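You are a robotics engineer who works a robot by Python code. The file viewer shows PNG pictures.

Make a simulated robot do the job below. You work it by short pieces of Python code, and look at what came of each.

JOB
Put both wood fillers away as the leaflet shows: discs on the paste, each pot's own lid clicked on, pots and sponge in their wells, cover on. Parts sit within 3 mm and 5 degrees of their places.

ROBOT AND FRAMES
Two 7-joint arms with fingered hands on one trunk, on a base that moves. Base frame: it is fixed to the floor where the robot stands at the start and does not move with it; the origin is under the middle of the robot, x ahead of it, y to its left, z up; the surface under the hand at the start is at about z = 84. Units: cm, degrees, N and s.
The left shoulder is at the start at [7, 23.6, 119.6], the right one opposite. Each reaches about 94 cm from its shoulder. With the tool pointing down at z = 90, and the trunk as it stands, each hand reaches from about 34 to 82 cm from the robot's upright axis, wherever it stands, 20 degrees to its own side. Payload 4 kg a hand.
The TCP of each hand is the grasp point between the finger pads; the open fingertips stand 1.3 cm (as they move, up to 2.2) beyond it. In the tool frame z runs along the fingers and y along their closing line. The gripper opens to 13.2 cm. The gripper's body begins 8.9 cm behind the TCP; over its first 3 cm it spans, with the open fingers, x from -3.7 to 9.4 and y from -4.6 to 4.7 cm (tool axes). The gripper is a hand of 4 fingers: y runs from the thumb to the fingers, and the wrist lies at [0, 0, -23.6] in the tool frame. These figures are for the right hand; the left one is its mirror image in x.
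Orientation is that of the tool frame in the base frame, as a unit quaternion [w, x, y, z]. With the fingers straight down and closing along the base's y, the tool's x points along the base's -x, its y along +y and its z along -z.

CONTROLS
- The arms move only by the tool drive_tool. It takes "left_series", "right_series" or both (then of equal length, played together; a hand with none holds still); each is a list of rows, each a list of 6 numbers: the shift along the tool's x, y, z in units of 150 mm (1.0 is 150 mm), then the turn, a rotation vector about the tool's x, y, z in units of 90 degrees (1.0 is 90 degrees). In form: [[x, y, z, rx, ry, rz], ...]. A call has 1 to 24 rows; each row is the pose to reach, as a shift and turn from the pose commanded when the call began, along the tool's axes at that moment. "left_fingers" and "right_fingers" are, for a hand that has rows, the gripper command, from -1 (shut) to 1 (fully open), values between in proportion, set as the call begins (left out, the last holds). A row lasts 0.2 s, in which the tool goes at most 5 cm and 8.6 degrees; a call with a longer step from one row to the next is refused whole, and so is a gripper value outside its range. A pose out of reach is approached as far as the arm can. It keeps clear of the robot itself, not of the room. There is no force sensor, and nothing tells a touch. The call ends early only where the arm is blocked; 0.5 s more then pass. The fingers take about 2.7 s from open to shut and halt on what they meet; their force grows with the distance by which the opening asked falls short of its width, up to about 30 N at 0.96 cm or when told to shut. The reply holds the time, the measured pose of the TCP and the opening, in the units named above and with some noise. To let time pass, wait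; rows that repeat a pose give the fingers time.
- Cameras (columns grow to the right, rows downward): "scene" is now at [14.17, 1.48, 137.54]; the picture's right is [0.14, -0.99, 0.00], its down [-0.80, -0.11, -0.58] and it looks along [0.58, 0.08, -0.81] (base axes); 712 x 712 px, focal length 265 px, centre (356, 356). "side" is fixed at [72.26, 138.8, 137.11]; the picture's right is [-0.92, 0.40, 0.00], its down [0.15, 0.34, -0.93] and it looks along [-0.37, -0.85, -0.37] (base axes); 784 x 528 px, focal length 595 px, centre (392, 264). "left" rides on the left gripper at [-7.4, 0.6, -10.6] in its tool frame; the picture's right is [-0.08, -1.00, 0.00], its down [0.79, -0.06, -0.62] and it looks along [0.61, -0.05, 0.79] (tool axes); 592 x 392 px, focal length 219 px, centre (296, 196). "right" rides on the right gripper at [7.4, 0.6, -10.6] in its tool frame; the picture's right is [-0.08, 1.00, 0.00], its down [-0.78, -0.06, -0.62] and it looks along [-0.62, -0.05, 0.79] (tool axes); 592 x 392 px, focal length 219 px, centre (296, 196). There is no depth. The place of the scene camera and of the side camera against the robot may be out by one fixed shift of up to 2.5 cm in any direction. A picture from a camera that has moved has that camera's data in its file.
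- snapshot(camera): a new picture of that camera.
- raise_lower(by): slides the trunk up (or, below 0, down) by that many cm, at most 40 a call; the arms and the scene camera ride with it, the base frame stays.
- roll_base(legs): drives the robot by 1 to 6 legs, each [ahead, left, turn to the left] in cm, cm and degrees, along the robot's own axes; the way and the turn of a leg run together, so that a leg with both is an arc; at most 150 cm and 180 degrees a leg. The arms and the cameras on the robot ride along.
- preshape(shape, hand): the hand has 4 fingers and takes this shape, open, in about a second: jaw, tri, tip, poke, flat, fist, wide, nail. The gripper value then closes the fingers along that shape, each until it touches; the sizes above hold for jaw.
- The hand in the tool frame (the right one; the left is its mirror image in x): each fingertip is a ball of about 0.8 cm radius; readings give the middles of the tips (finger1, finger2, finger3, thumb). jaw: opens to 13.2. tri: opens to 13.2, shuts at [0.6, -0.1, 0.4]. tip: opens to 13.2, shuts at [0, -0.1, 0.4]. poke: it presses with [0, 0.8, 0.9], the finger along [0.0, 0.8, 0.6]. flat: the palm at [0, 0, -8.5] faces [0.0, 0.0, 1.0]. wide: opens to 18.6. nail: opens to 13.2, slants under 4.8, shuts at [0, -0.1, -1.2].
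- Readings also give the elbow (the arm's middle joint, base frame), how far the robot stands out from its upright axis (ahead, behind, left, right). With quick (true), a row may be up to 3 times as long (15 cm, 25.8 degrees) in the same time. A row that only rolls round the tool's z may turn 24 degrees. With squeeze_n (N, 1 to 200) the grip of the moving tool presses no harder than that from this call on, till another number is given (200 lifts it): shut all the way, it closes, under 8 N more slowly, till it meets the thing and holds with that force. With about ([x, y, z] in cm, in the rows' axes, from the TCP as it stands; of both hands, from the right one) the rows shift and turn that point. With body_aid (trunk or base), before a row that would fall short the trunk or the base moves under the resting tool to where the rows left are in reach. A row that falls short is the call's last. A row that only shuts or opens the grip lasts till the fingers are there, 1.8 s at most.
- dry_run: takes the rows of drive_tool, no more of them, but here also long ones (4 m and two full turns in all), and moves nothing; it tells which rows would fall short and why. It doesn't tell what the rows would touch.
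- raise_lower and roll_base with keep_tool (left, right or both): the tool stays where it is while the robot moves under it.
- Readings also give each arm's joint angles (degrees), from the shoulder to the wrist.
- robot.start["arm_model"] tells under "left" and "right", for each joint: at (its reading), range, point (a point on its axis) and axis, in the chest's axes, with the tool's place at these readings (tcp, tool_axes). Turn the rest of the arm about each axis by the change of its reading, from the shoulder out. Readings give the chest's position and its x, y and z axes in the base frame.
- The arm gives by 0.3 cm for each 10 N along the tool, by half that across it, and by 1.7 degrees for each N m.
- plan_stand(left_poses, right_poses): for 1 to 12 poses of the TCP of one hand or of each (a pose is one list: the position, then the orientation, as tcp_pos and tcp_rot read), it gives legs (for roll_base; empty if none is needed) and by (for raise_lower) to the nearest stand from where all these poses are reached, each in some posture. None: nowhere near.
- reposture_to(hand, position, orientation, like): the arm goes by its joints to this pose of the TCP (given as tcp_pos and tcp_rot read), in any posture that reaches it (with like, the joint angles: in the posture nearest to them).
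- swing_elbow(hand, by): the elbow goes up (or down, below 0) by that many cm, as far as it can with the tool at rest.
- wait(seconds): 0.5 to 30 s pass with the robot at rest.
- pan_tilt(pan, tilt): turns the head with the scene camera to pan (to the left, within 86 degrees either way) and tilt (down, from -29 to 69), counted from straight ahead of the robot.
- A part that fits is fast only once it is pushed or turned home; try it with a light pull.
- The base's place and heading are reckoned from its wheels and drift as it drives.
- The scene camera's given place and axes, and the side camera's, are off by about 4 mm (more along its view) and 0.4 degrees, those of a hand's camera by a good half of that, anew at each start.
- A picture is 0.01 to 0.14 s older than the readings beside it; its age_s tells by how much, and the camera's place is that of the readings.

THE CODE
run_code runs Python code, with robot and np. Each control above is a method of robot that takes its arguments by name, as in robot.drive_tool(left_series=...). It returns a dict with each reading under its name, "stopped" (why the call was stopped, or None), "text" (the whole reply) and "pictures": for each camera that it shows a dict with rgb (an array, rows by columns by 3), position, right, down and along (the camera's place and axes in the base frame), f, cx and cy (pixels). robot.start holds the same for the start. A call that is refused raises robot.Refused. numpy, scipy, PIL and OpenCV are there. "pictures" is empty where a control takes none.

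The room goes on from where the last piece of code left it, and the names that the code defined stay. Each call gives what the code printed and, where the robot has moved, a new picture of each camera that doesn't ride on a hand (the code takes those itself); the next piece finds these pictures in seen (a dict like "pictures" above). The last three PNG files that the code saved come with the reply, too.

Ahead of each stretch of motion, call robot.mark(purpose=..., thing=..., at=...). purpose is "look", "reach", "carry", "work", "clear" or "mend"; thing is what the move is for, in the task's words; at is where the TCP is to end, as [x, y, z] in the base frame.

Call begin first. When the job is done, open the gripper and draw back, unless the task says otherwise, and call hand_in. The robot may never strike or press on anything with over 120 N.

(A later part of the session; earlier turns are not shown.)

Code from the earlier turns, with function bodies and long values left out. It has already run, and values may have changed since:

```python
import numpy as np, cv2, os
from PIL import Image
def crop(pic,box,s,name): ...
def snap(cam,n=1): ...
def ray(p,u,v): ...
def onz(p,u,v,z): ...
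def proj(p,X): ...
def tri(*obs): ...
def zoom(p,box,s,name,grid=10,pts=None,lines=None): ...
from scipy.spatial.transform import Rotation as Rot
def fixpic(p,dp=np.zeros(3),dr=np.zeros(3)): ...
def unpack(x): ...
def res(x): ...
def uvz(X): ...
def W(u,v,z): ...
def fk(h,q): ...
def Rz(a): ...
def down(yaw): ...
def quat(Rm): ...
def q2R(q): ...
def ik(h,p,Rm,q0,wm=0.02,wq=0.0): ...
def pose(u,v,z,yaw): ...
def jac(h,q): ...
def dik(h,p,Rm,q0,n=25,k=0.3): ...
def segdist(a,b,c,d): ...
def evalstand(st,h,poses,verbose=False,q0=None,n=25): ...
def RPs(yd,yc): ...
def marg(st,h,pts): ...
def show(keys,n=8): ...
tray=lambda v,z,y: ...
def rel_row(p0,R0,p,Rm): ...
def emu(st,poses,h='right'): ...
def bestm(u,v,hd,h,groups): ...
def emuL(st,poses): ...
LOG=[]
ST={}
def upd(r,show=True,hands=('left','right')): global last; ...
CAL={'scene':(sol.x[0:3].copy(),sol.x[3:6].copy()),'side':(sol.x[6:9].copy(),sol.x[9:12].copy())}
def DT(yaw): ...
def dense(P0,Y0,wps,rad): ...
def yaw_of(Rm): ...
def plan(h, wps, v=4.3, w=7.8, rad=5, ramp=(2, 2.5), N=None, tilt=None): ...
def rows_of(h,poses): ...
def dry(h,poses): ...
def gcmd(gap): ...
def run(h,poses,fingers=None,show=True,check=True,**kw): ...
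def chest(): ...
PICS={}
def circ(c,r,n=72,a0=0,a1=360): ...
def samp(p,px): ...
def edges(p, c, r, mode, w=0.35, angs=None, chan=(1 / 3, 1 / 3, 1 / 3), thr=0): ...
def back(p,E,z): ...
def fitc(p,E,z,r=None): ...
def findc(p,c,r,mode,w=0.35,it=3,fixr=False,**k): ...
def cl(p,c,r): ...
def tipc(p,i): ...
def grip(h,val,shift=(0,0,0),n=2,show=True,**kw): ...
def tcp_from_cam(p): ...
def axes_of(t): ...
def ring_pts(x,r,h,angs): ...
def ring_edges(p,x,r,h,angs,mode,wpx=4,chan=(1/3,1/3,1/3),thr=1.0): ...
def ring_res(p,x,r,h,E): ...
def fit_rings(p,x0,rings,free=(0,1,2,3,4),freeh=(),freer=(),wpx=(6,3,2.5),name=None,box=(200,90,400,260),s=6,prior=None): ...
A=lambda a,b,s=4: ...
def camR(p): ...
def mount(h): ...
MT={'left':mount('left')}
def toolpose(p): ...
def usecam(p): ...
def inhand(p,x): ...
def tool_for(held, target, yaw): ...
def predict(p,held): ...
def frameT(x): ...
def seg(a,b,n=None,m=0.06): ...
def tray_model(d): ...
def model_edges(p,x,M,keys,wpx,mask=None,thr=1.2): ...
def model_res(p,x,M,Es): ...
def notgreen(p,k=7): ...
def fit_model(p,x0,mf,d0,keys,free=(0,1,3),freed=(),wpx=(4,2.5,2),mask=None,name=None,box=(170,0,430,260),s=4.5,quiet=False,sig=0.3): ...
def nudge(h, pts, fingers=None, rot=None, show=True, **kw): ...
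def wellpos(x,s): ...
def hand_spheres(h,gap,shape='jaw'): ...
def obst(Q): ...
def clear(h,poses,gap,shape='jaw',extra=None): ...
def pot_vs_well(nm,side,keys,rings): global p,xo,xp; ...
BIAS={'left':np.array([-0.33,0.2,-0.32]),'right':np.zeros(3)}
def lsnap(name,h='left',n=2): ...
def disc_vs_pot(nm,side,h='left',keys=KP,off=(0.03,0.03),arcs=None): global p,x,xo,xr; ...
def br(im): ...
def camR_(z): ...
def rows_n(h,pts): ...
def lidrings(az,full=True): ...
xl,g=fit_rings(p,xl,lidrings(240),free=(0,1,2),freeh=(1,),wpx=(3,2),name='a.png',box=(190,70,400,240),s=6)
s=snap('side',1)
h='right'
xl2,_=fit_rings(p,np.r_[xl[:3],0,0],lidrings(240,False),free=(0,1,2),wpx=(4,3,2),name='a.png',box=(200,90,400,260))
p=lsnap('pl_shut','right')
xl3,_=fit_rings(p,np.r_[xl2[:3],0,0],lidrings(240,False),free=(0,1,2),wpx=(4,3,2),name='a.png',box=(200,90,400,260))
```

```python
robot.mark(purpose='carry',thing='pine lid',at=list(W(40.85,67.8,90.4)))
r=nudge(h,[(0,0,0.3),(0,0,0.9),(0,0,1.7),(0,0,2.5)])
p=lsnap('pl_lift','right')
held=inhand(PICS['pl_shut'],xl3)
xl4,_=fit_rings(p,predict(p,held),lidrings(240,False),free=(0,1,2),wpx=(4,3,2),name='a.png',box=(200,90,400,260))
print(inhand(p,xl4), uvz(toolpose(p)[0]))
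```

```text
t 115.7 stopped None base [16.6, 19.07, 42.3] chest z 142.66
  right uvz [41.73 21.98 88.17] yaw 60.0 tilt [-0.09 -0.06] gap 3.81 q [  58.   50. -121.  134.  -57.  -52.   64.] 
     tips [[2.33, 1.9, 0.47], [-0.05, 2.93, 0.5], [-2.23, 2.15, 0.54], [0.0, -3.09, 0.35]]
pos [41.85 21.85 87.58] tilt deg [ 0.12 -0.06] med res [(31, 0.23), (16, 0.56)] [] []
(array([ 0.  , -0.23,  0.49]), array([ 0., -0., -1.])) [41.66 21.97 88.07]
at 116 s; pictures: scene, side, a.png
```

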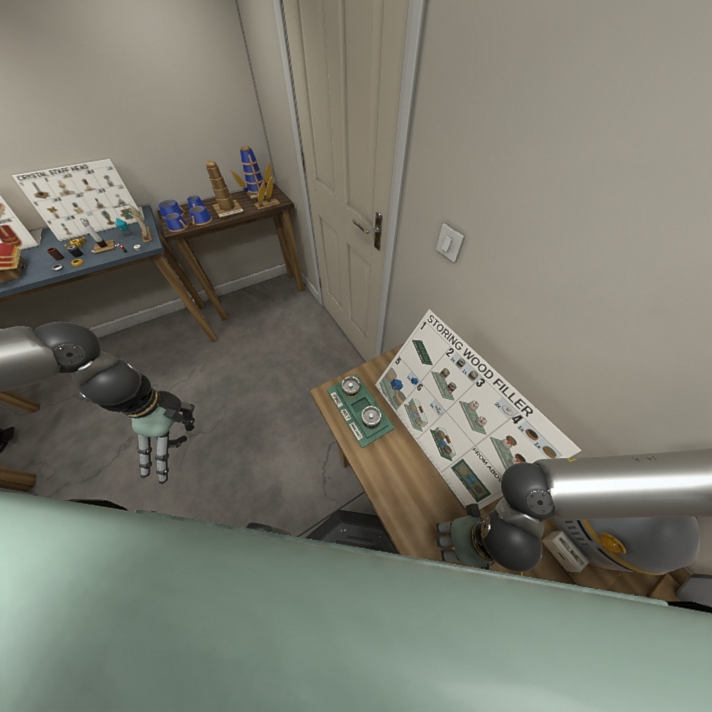

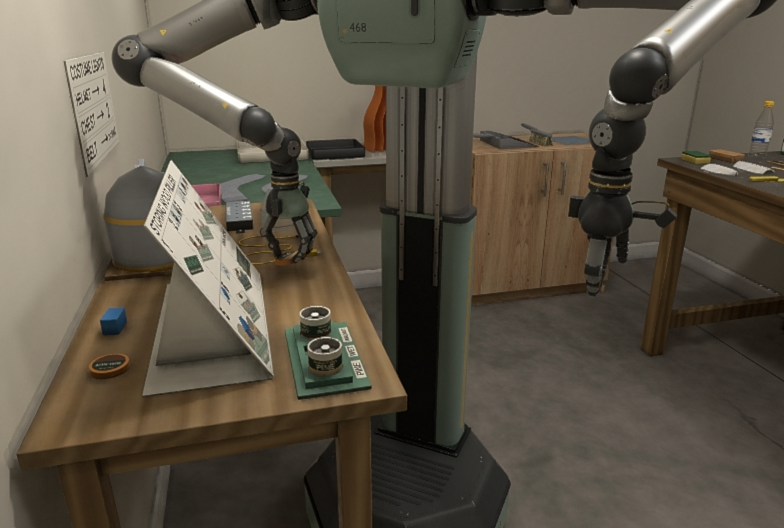

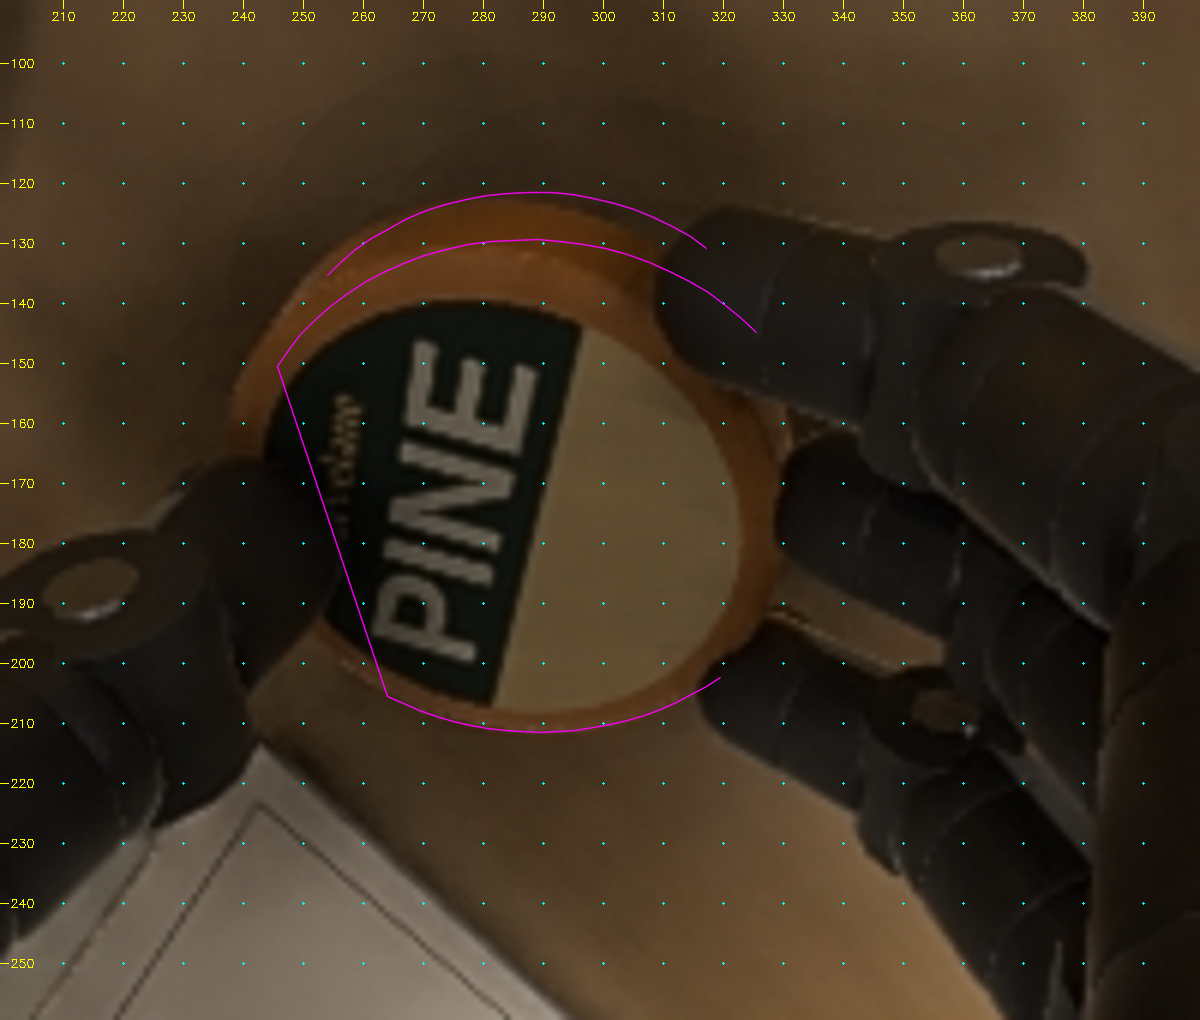

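```python
p0=PICS['pl_down']
LAB=lambda a:dict(r=2.5,h=0,a=a,m='rise',chan=(1,-0.3,-0.5))
x_,rg=fit_rings(p0,np.r_[xl2[:3],0,0],[LAB(A(0,360))],free=(),freer=(0,),wpx=(3,2),name='a.png')
RL=rg[0]['r']
p=PICS['pl_lift']
x0=predict(p,(np.array([0,-0.8,0.7]),Rot.from_rotvec([-0.0,0,0]).apply([0,0,-1.])))
g=LAB(A(0,360)); g['r']=RL
x_,rg=fit_rings(p,x0,[g,dict(r=2.93,h=0,a=A(-50,50)+240,m='fall',chan=(1,-0.3,-0.5)),dict(r=2.93,h=-1.15,a=A(-40,40)+240,m='fall',chan=(1,-0.3,-0.5))],wpx=(6,4,3,2),name='b.png')
print(inhand(p,x_))
s=fixpic(snap('side',3),*CAL['side']); zoom(s,(250,220,340,290),12,'c.png')
```

```text
pos [41.71 22.09 85.24] tilt deg [0. 0.] med res [(90, 0.57)] [] [('r', 0, np.float64(2.51))]
pos [42.13 21.67 87.77] tilt deg [ 9.79 -3.12] med res [(66, 0.29), (23, 0.98), (20, 0.2)] [] []
(array([ 0.02, -0.55,  0.3 ]), array([-0.04, -0.17, -0.98]))
at 116 s; pictures: a.png, b.png, c.png
```

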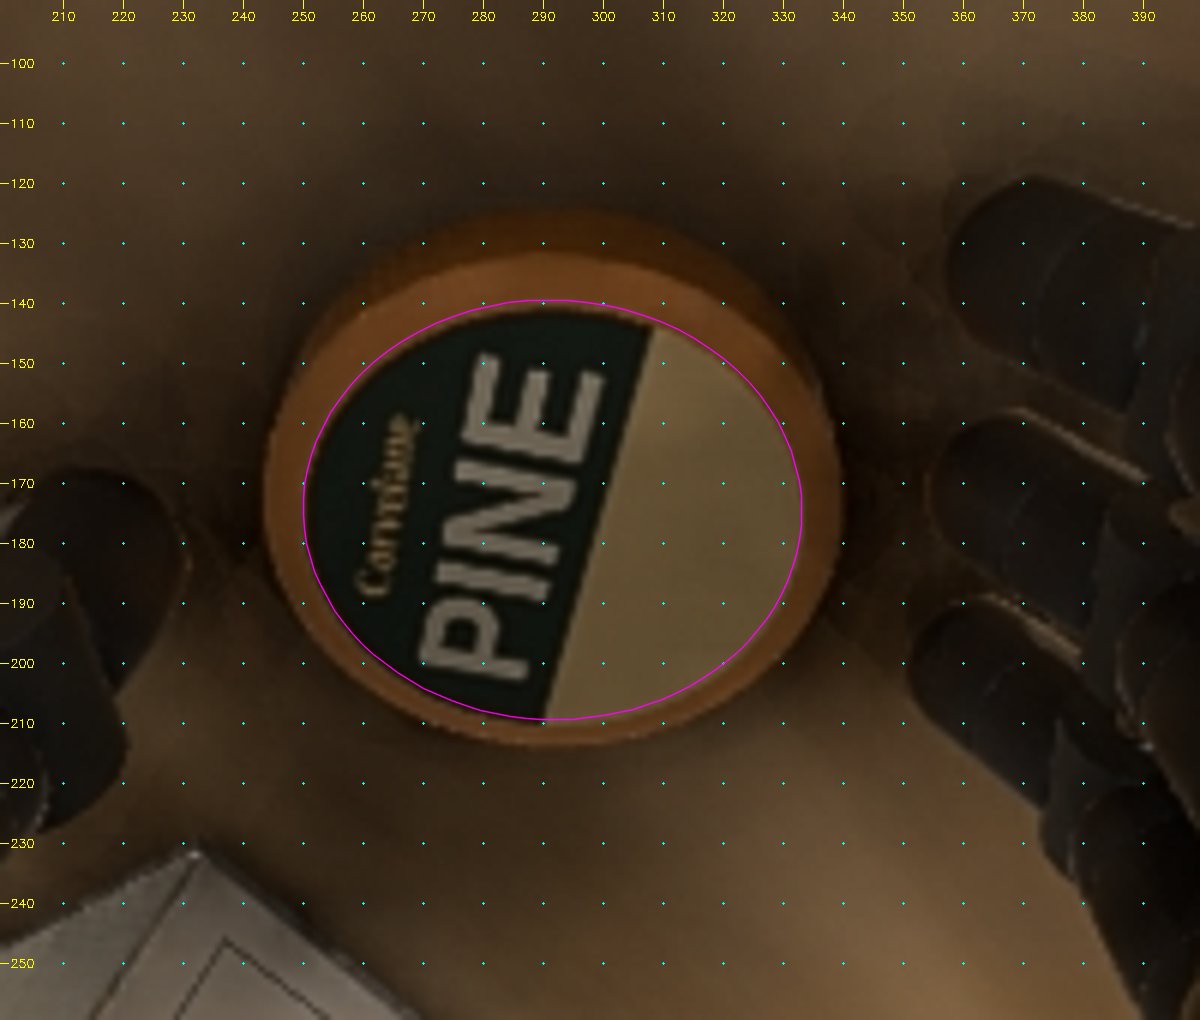

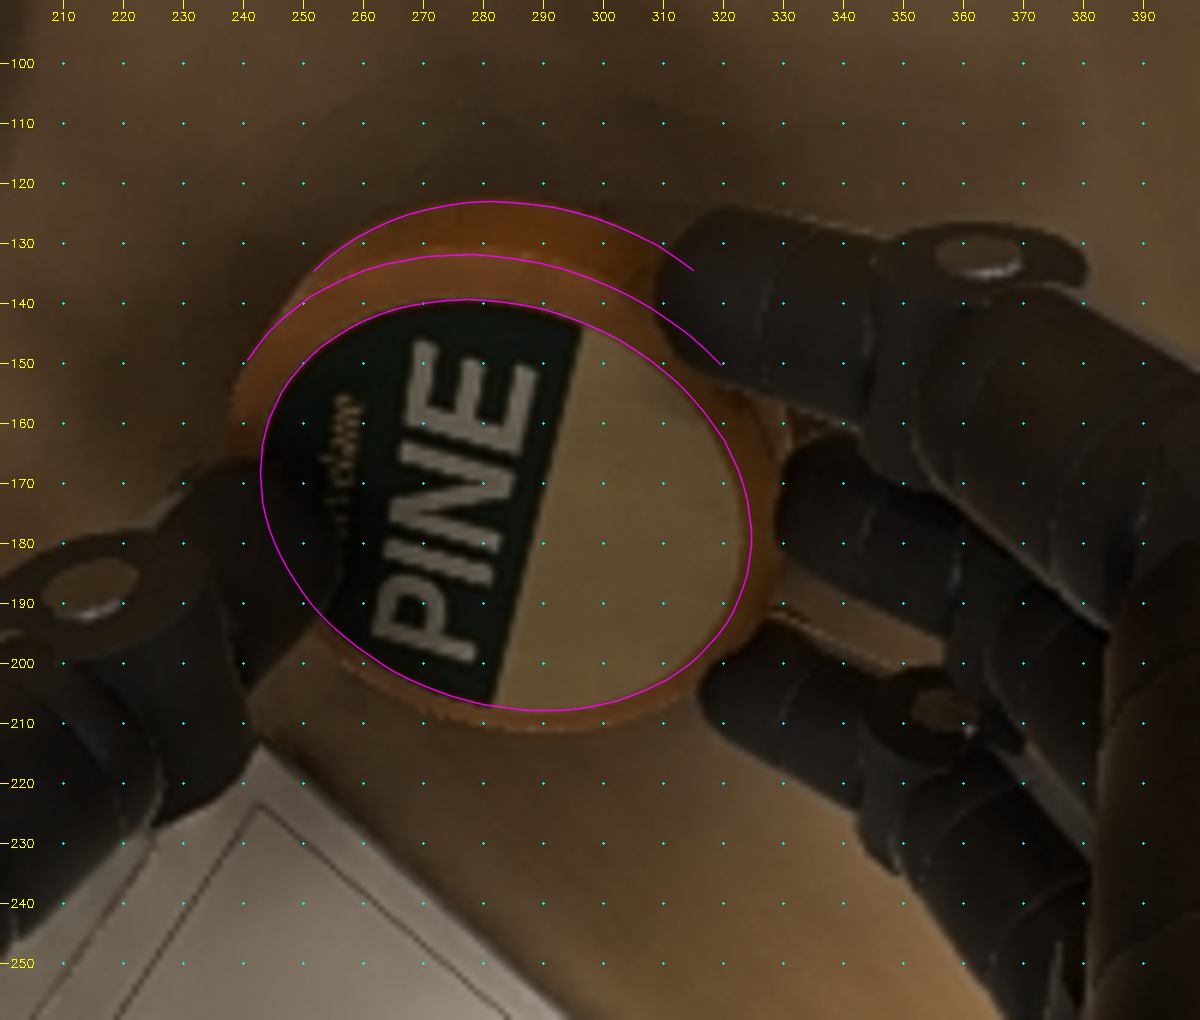

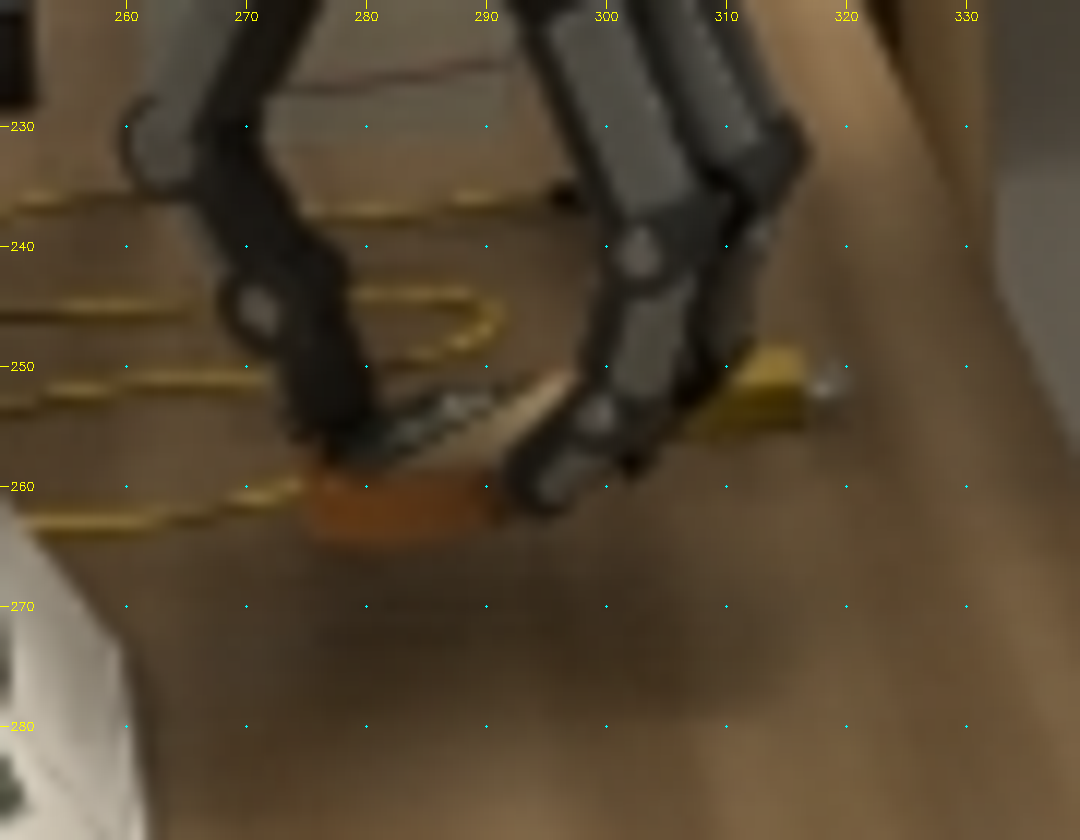

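```python
robot.mark(purpose='mend',thing='pine lid',at=list(W(42.1,21.8,85.6)))
r=nudge(h,[(0,0,-0.9),(0,0,-1.7),(0,0,-2.05)])
ydir=uvz(ST[h]['R'][:,1])
r=grip(h,gcmd(7.6),tuple(-0.35*ydir),n=4)
p=lsnap('pl_re','right')
g=LAB(A(0,360)); g['r']=RL
xl5,_=fit_rings(p,np.r_[42.15,21.7,85.25,0,0],lidrings(240,True),free=(0,1,2),wpx=(8,5,3,2),name='a.png',box=(200,90,400,260))
print(inhand(p,xl5), uvz(toolpose(p)[0]))
```

```text
t 116.5 stopped None base [16.6, 19.07, 42.3] chest z 142.68
  right uvz [41.7  22.03 86.3 ] yaw 60.2 tilt [ 0.16 -0.03] gap 3.81 q [  56.   50. -122.  131.  -52.  -53.   59.] 
     tips [[2.28, 1.88, 0.41], [-0.05, 2.93, 0.5], [-2.23, 2.15, 0.54], [0.0, -3.09, 0.35]]
t 117.7 stopped None base [16.6, 19.07, 42.3] chest z 142.65
  right uvz [42.06 22.11 86.11] yaw 60.0 tilt [ 0.06 -0.09] gap 6.83 q [  56.   51. -122.  130.  -51.  -52.   58.] 
     tips [[2.3, 3.87, 0.43], [-0.02, 4.2, 0.59], [-2.32, 4.0, 0.49], [-0.04, -4.58, 0.35]]
pos [42.36 21.47 85.58] tilt deg [0. 0.] med res [(91, 0.64), (18, 0.55)] [] []
(array([ 0.26, -0.73,  0.44]), array([ 0., -0., -1.])) [41.86 22.06 86.01]
at 118 s; pictures: scene, side, a.png
```

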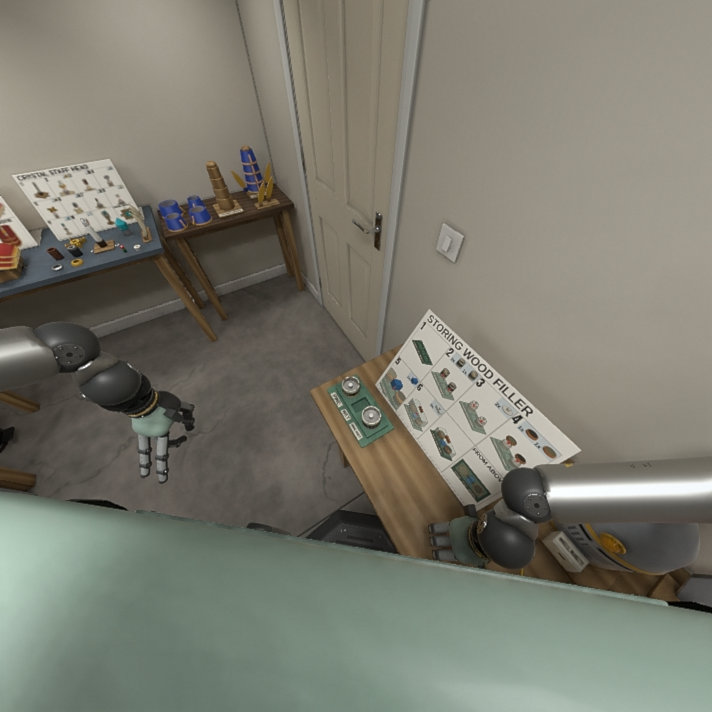

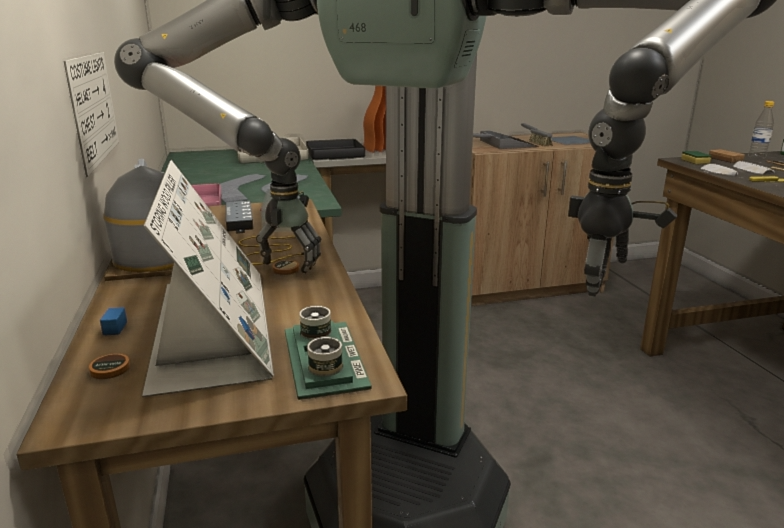

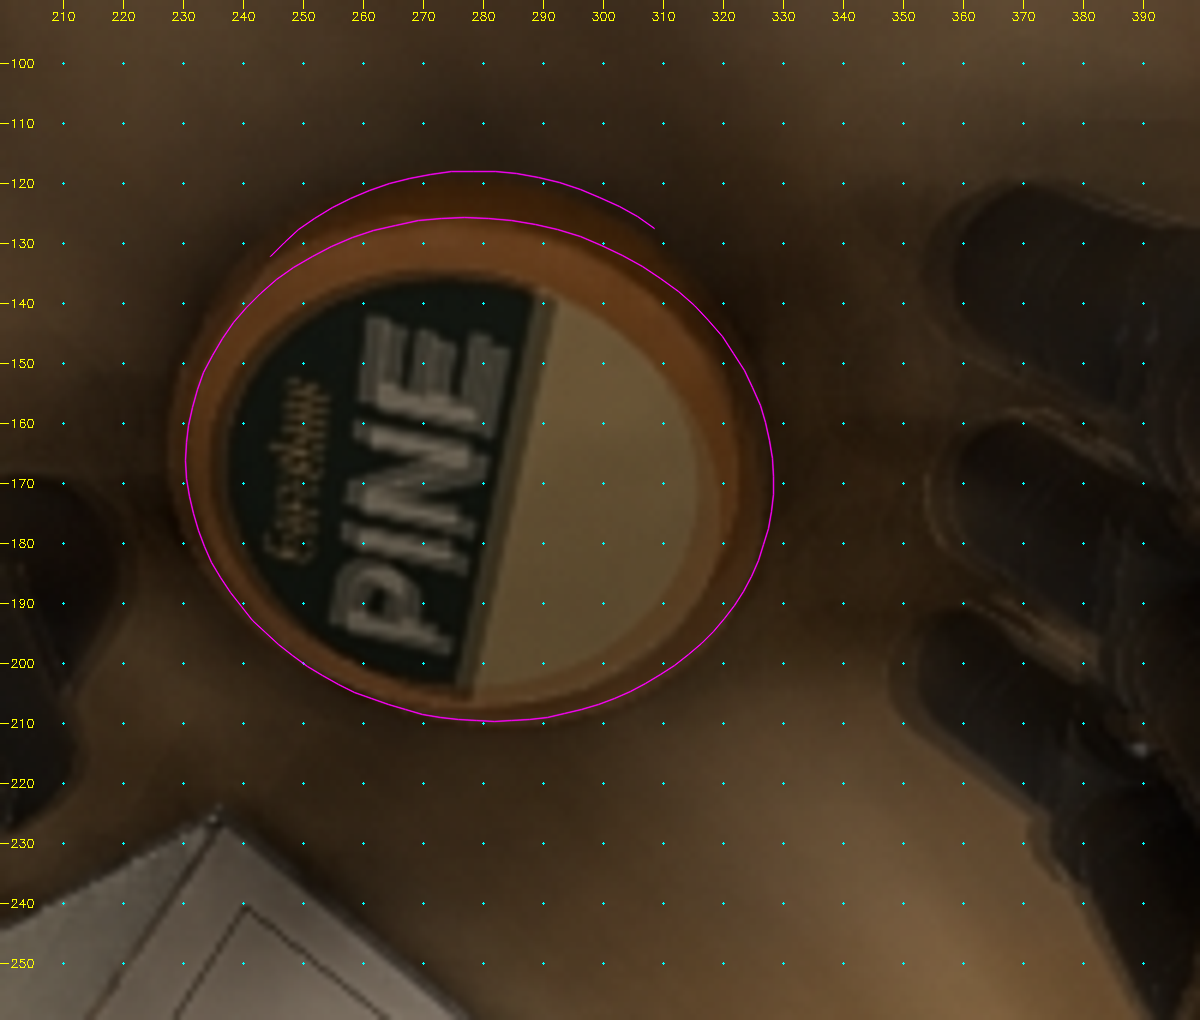

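```python
def lidr(az,arcs=None,lab=None):
    o=[dict(r=2.93,h=0,a=(A(0,360) if arcs is None else arcs),m='fall',chan=(1,-0.3,-0.5)),
       dict(r=2.93,h=-1.15,a=A(-35,35)+az,m='fall',chan=(1,-0.3,-0.5)),
       dict(r=2.5,h=0.08,a=(A(0,360) if lab is None else lab),m='rise',chan=(1,-0.6,-0.3))]
    return o
p=lsnap('pl_re','right')
xl5,rg=fit_rings(p,np.r_[42.5,21.4,85.25,0,0],lidr(240),free=(0,1,2),freeh=(1,2),freer=(2,),wpx=(6,4,3,2),name='a.png',box=(200,90,400,260))
print(inhand(p,xl5), uvz(toolpose(p)[0]),ST[h]['tips'],ST[h]['gap'])
p0=PICS['pl_down']
x_,rg=fit_rings(p0,np.r_[xl2[:3],0,0],lidr(240),free=(0,1,2),freeh=(1,2),freer=(2,),wpx=(4,3,2),name='b.png',box=(200,90,400,260))
print(inhand(p0,x_))
```

```text
pos [42.64 21.39 85.23] tilt deg [0. 0.] med res [(91, 0.12), (18, 0.1), (91, 0.15)] [('h', 1, np.float64(-1.12)), ('h', 2, np.float64(0.13))] [('r', 2, np.float64(2.486))]
(array([ 0.16, -1.03,  0.8 ]), array([ 0., -0., -1.])) [41.83 22.05 86.03] [[ 2.3   3.87  0.43]
 [-0.02  4.2   0.59]
 [-2.32  4.    0.49]
 [-0.04 -4.58  0.35]] 6.83
pos [41.71 22.12 85.22] tilt deg [0. 0.] med res [(91, 0.11), (18, 0.09), (91, 0.12)] [('h', 1, np.float64(-1.13)), ('h', 2, np.float64(0.13))] [('r', 2, np.float64(2.481))]
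(array([-0.1 , -0.02,  0.34]), array([ 0., -0., -1.]))
at 118 s; pictures: a.png, b.png
```

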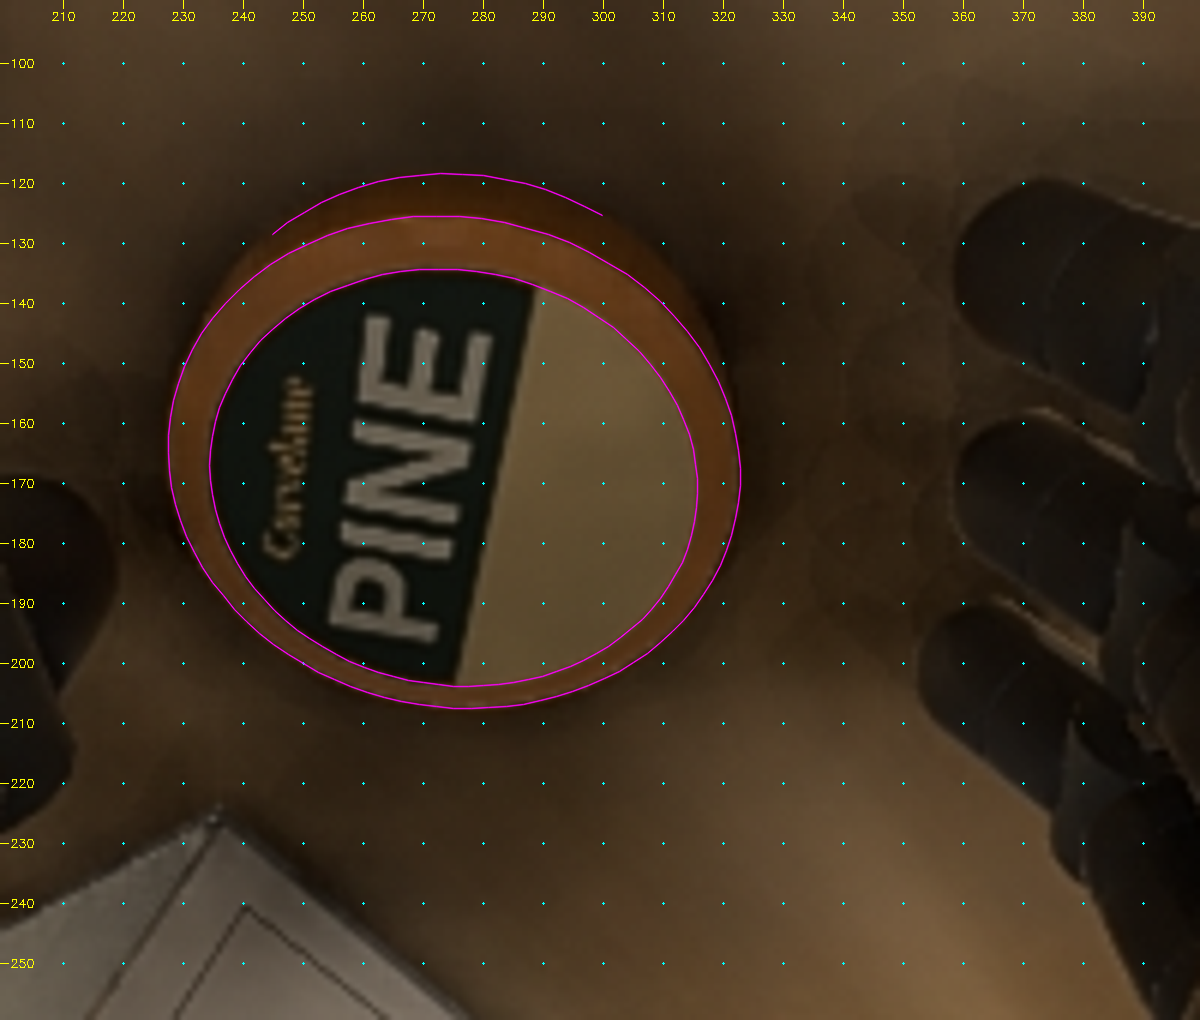

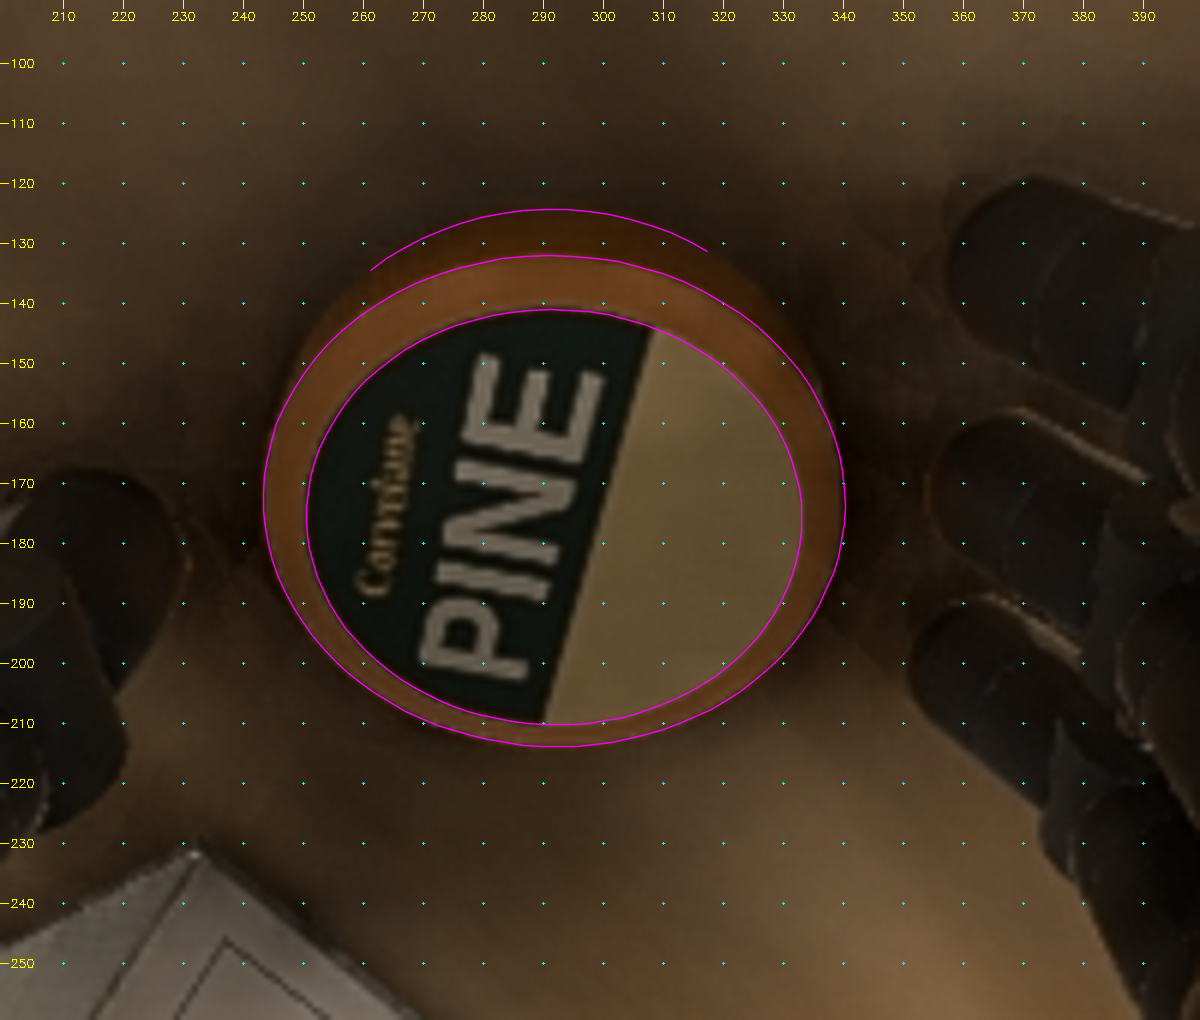

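```python
LIDH=-1.125
def lidr(az,arcs=None,lab=None,bot=None):
    return [dict(r=2.93,h=0,a=(A(0,360) if arcs is None else arcs),m='fall',chan=(1,-0.3,-0.5)),
       dict(r=2.93,h=LIDH,a=(A(-35,35)+az if bot is None else bot),m='fall',chan=(1,-0.3,-0.5)),
       dict(r=2.483,h=0.13,a=(A(0,360) if lab is None else lab),m='rise',chan=(1,-0.6,-0.3))]
print(BIAS, MT['right'][0])
def ballring(p,c,r):
    d=c-p['position']; D=np.linalg.norm(d); d/=D; a=np.cross(d,[0,0,1.]); a/=np.linalg.norm(a); b=np.cross(d,a)
    an=np.radians(A(0,360,10)); rr=r/np.sqrt(1-(r/D)**2)
    return proj(p,c+rr*(np.cos(an)[:,None]*a+np.sin(an)[:,None]*b))
for nm,f in (('pl_shut','a.png'),('pl_down','b.png')):
    p=dict(PICS[nm]); pt,Rt=toolpose(p); p['rgb']=np.clip(p['rgb'].astype(float)*2.2,0,255).astype(np.uint8)
    zoom(p,(190,100,400,240),6,f,lines=[ballring(p,pt+Rt@t,0.8) for t in p['tips']])
```

```text
{'left': array([-0.33,  0.2 , -0.32]), 'right': array([-0.13,  0.21, -0.23])} [  7.29   0.75 -10.8 ]
at 118 s; pictures: a.png, b.png
```

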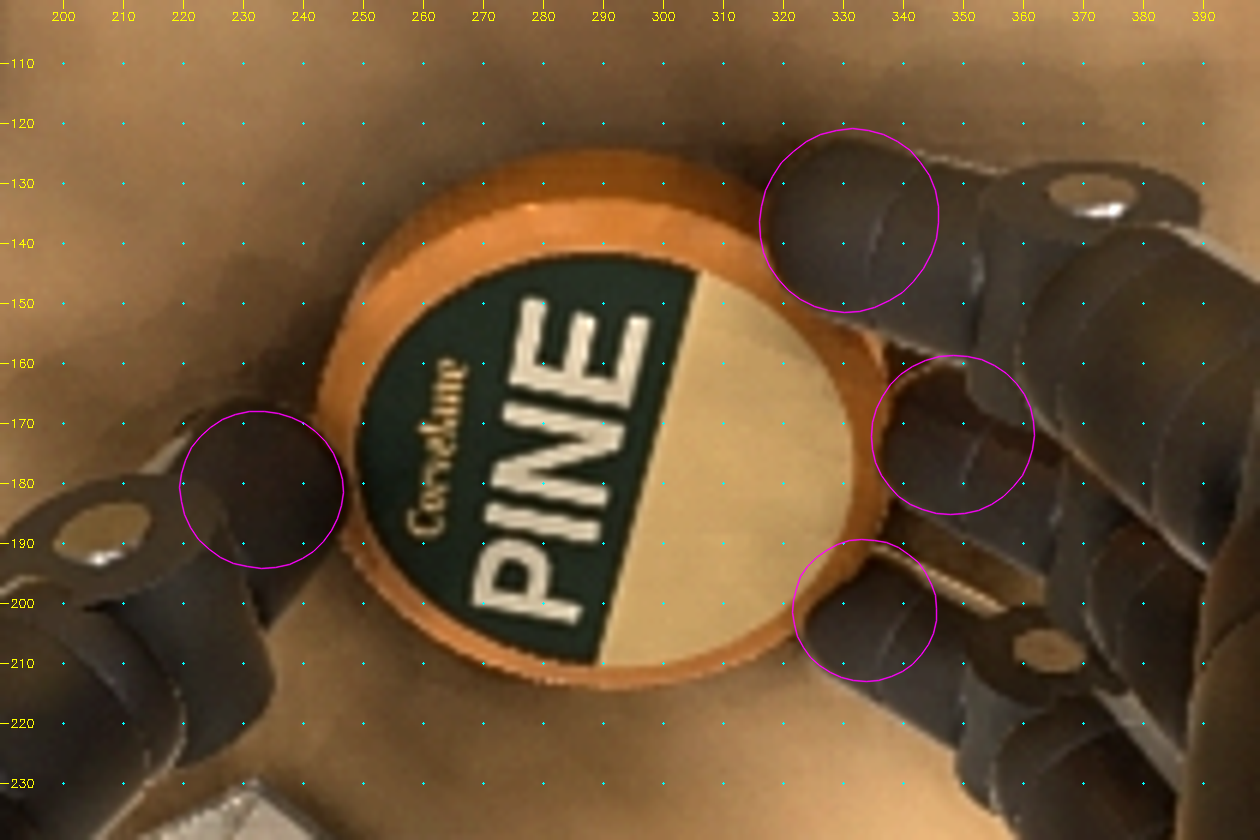

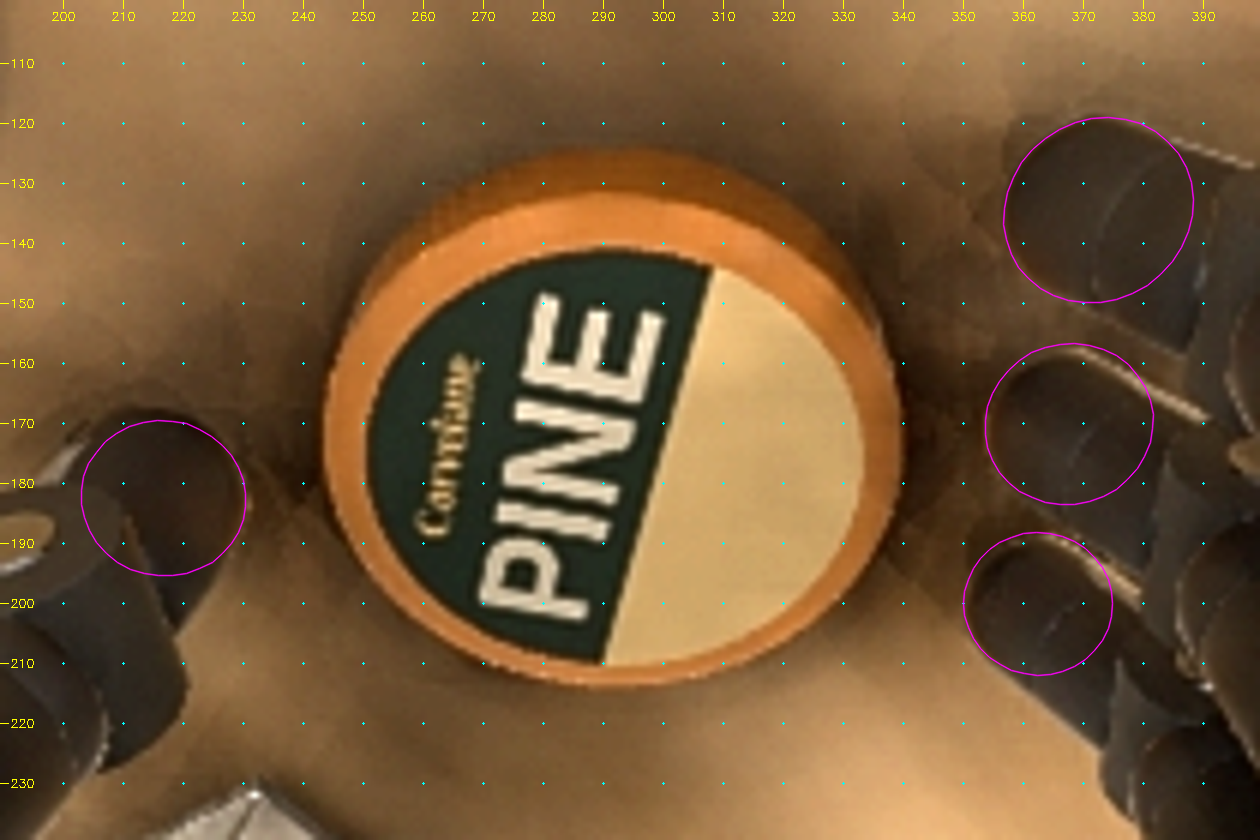

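```python
for r in LOG:
    if 'left_fingertips' in r and 3.5<r['left_finger_gap']<5.5: print('L',r['t'],r['left_finger_gap'],r['left_fingertips'])
    if 'right_fingertips' in r and 3.5<r['right_finger_gap']<5.5: print('R',r['t'],r['right_finger_gap'],r['right_fingertips'])
s=fixpic(snap('side',6),*CAL['side']); p=lsnap('pl_re','right'); pt,Rt=toolpose(p)
s2=dict(s); s2['rgb']=np.clip(s['rgb'].astype(float)*1.5,0,255).astype(np.uint8)
zoom(s2,(255,235,330,285),16,'a.png',lines=[ballring(s,pt+Rt@t,rr) for t,rr in zip(p['tips'],(.77,.77,.77,.93))]+[proj(s,ring_pts(xl5,2.93,hh,A(0,360))) for hh in (0,LIDH)])
zoom(s2,(255,235,330,285),16,'b.png')
print(list(PICS))
```

```text
L 18.9 5.1 [[-2.27, 3.31, 0.5], [0.07, 3.41, 0.49], [2.3, 3.28, 0.44], [-0.01, -3.7, 0.4]]
L 27.5 4.4 [[-2.27, 2.57, 0.7], [0.02, 3.22, 0.62], [2.29, 2.15, 0.51], [-0.04, -3.61, 0.35]]
L 28.8 3.99 [[-2.36, 2.48, 0.53], [0.02, 3.07, 0.42], [2.38, 1.35, 0.35], [0.02, -3.2, 0.28]]
L 32.5 3.95 [[-2.36, 2.48, 0.53], [0.02, 3.07, 0.42], [2.34, 1.37, 0.59], [0.02, -3.2, 0.28]]
L 33.8 3.95 [[-2.36, 2.48, 0.53], [0.02, 3.07, 0.42], [2.34, 1.37, 0.59], [0.02, -3.2, 0.28]]
L 34.9 3.9 [[-2.36, 2.48, 0.53], [-0.05, 3.01, 0.6], [2.34, 1.37, 0.59], [0.02, -3.2, 0.28]]
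L 47.0 4.22 [[-2.34, 2.47, 0.61], [0.0, 3.22, 0.57], [2.28, 1.8, 0.55], [0.02, -3.59, 0.39]]
L 48.4 3.92 [[-2.29, 2.33, 0.65], [0.03, 2.9, 0.46], [2.38, 1.71, 0.51], [-0.02, -3.34, 0.3]]
L 53.9 3.9 [[-2.29, 2.33, 0.65], [0.03, 2.9, 0.46], [2.38, 1.71, 0.51], [-0.02, -3.34, 0.3]]
L 55.0 3.9 [[-2.29, 2.33, 0.65], [0.03, 2.9, 0.46], [2.38, 1.71, 0.51], [-0.02, -3.34, 0.3]]
L 56.4 3.9 [[-2.29, 2.31, 0.51], [0.03, 2.9, 0.46], [2.38, 1.71, 0.51], [-0.02, -3.34, 0.3]]
R 113.7 4.63 [[2.33, 2.31, 0.54], [-0.01, 3.4, 0.51], [-2.32, 2.6, 0.6], [0.01, -3.62, 0.31]]
R 115.7 3.81 [[2.33, 1.9, 0.47], [-0.05, 2.93, 0.5], [-2.23, 2.15, 0.54], [0.0, -3.09, 0.35]]
R 116.5 3.81 [[2.28, 1.88, 0.41], [-0.05, 2.93, 0.5], [-2.23, 2.15, 0.54], [0.0, -3.09, 0.35]]
['pp_hover', 'pp_pre', 'pp_grip', 'pp_well', 'pp_pre2', 'pp_grip2', 'pp_lift', 'pp_over', 'pp_in1', 'pp_in2', 'pp_rel', 'wp_hover', 'wp_pre', 'wp_grip', 'wp_lift', 'wp_over', 'wp_in0', 'wp_in2', 'wp_rel', 'd1_hover', 'd1_pre', 'd1_pre2', 'd1_grip', 'd1_pre3', 'd1_grip2', 'd1_lift', 'd1_over', 'd1_in0', 'd1_in1', 'd1_in2', 'd1_rel', 'd2_hover', 'd2_hover2', 'd2_pre', 'd1_check', 'pp_back0', 'pp_back1', 'pp_back2', 'pp_back3', 'd2_pre2', 'd2_grip', 'd1_check2', 'd2_lift', 'd2_turn', 'd2_over', 'd2_in0', 'd2_in1', 'd2_rel', 'd2_rel2', 'd2_rel3', 'd2_up', 'pl_hover', 'pl_hover2', 'pl_down', 'pl_shut', 'pl_lift', 'pl_re']
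at 118 s; pictures: a.png, b.png
```

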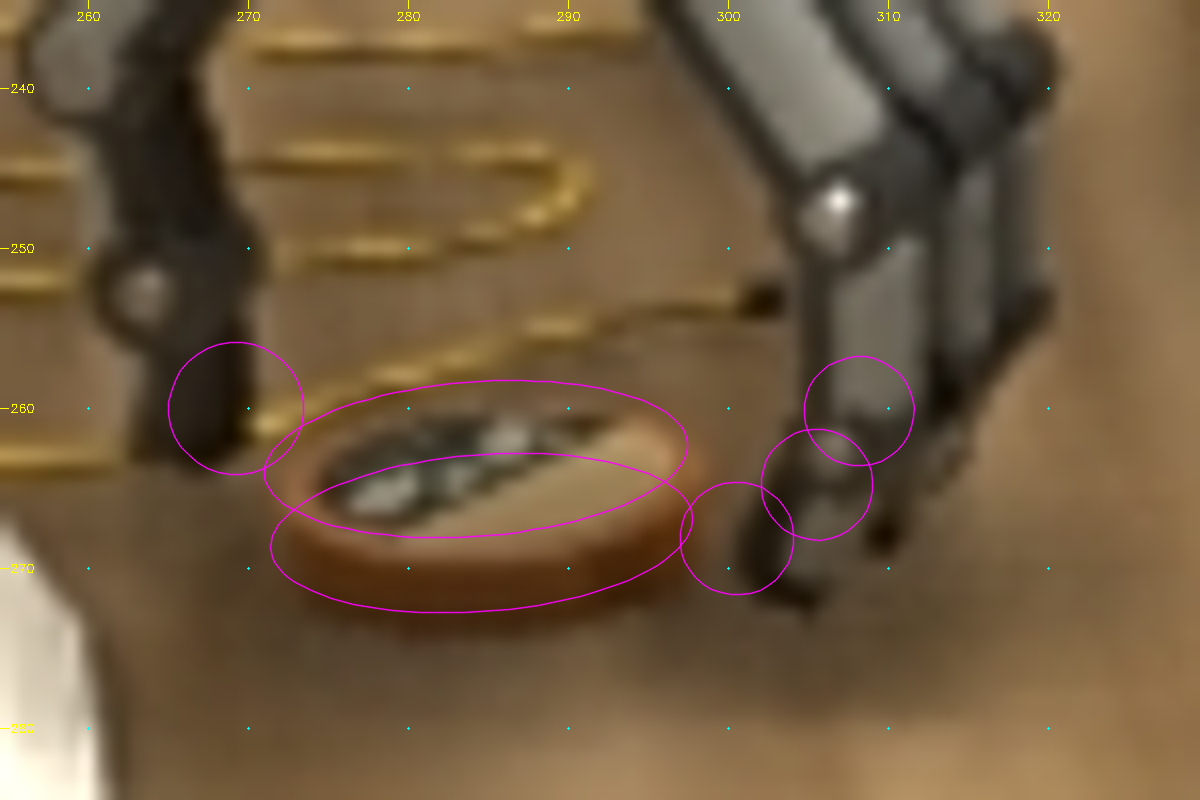

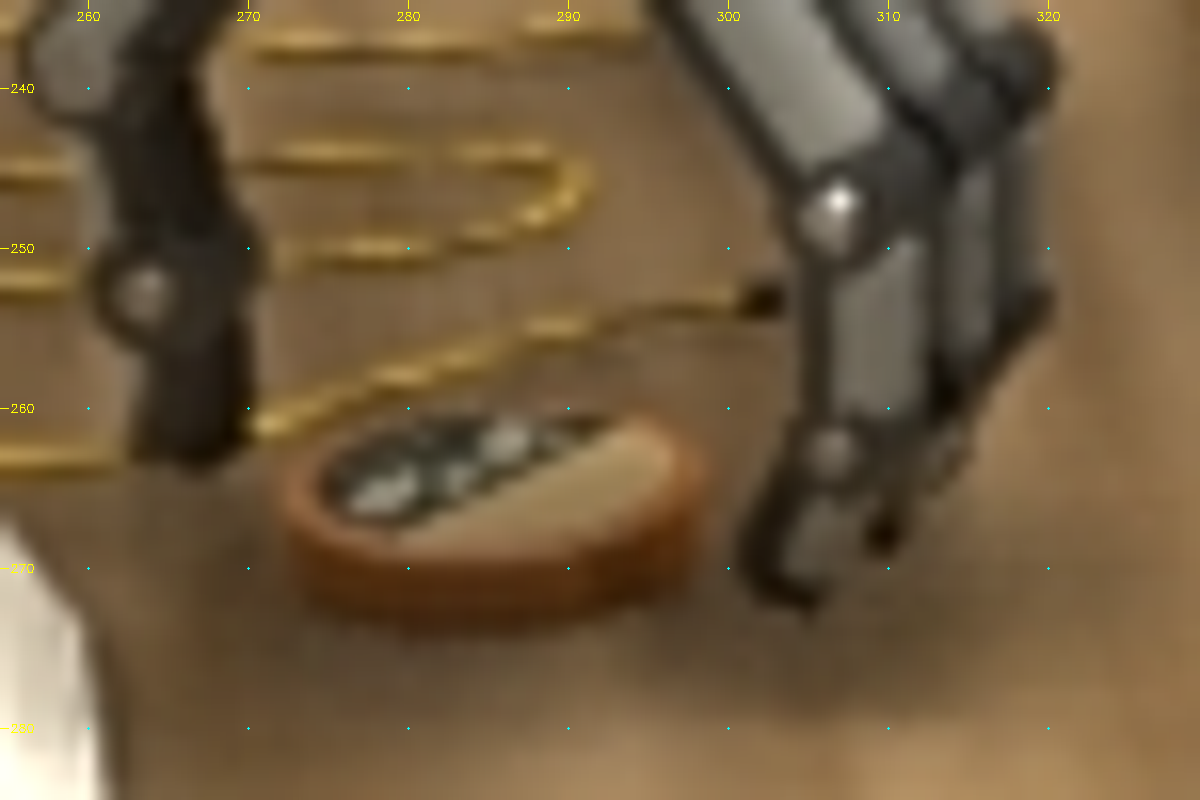

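```python
usecam(p); Rm=ST[h]['R']
d=uvz(Rm@np.array([0.16,-0.85,0.75]))
print(d)
r=nudge(h,[d*[.6,.6,.2],d*[1,1,.7],d,d])
p=lsnap('pl_down2','right')
xl6,rg=fit_rings(p,np.r_[xl5[:3],0,0],lidr(240),free=(0,1,2),wpx=(6,4,3,2),name='a.png',box=(200,90,400,260))
print(inhand(p,xl6), uvz(toolpose(p)[0]))
s=fixpic(snap('side',4),*CAL['side']); pt,Rt=toolpose(p)
s2=dict(s); s2['rgb']=np.clip(s['rgb'].astype(float)*1.5,0,255).astype(np.uint8)
zoom(s2,(255,235,330,285),16,'b.png',lines=[ballring(s,pt+Rt@t,rr) for t,rr in zip(p['tips'],(.77,.77,.77,.93))]+[proj(s,ring_pts(xl6,2.93,hh,A(0,360))) for hh in (0,LIDH)])
```

```text
[ 0.66 -0.56 -0.75]
t 119.0 stopped None base [16.6, 19.07, 42.3] chest z 142.66
  right uvz [42.48 21.49 85.4 ] yaw 60.2 tilt [-0.19 -0.13] gap 7.74 q [  55.   53. -122.  129.  -47.  -52.   52.] 
     tips [[2.28, 4.61, 0.48], [0.07, 4.69, 0.51], [-2.29, 4.61, 0.51], [-0.04, -4.84, 0.41]]
pos [42.68 21.36 85.38] tilt deg [0. 0.] med res [(91, 0.12), (18, 0.14), (91, 0.09)] [] []
(array([-0.15, -0.29,  0.13]), array([ 0., -0., -1.])) [42.36 21.38 85.51]
at 119 s; pictures: scene, side, a.png, b.png
```

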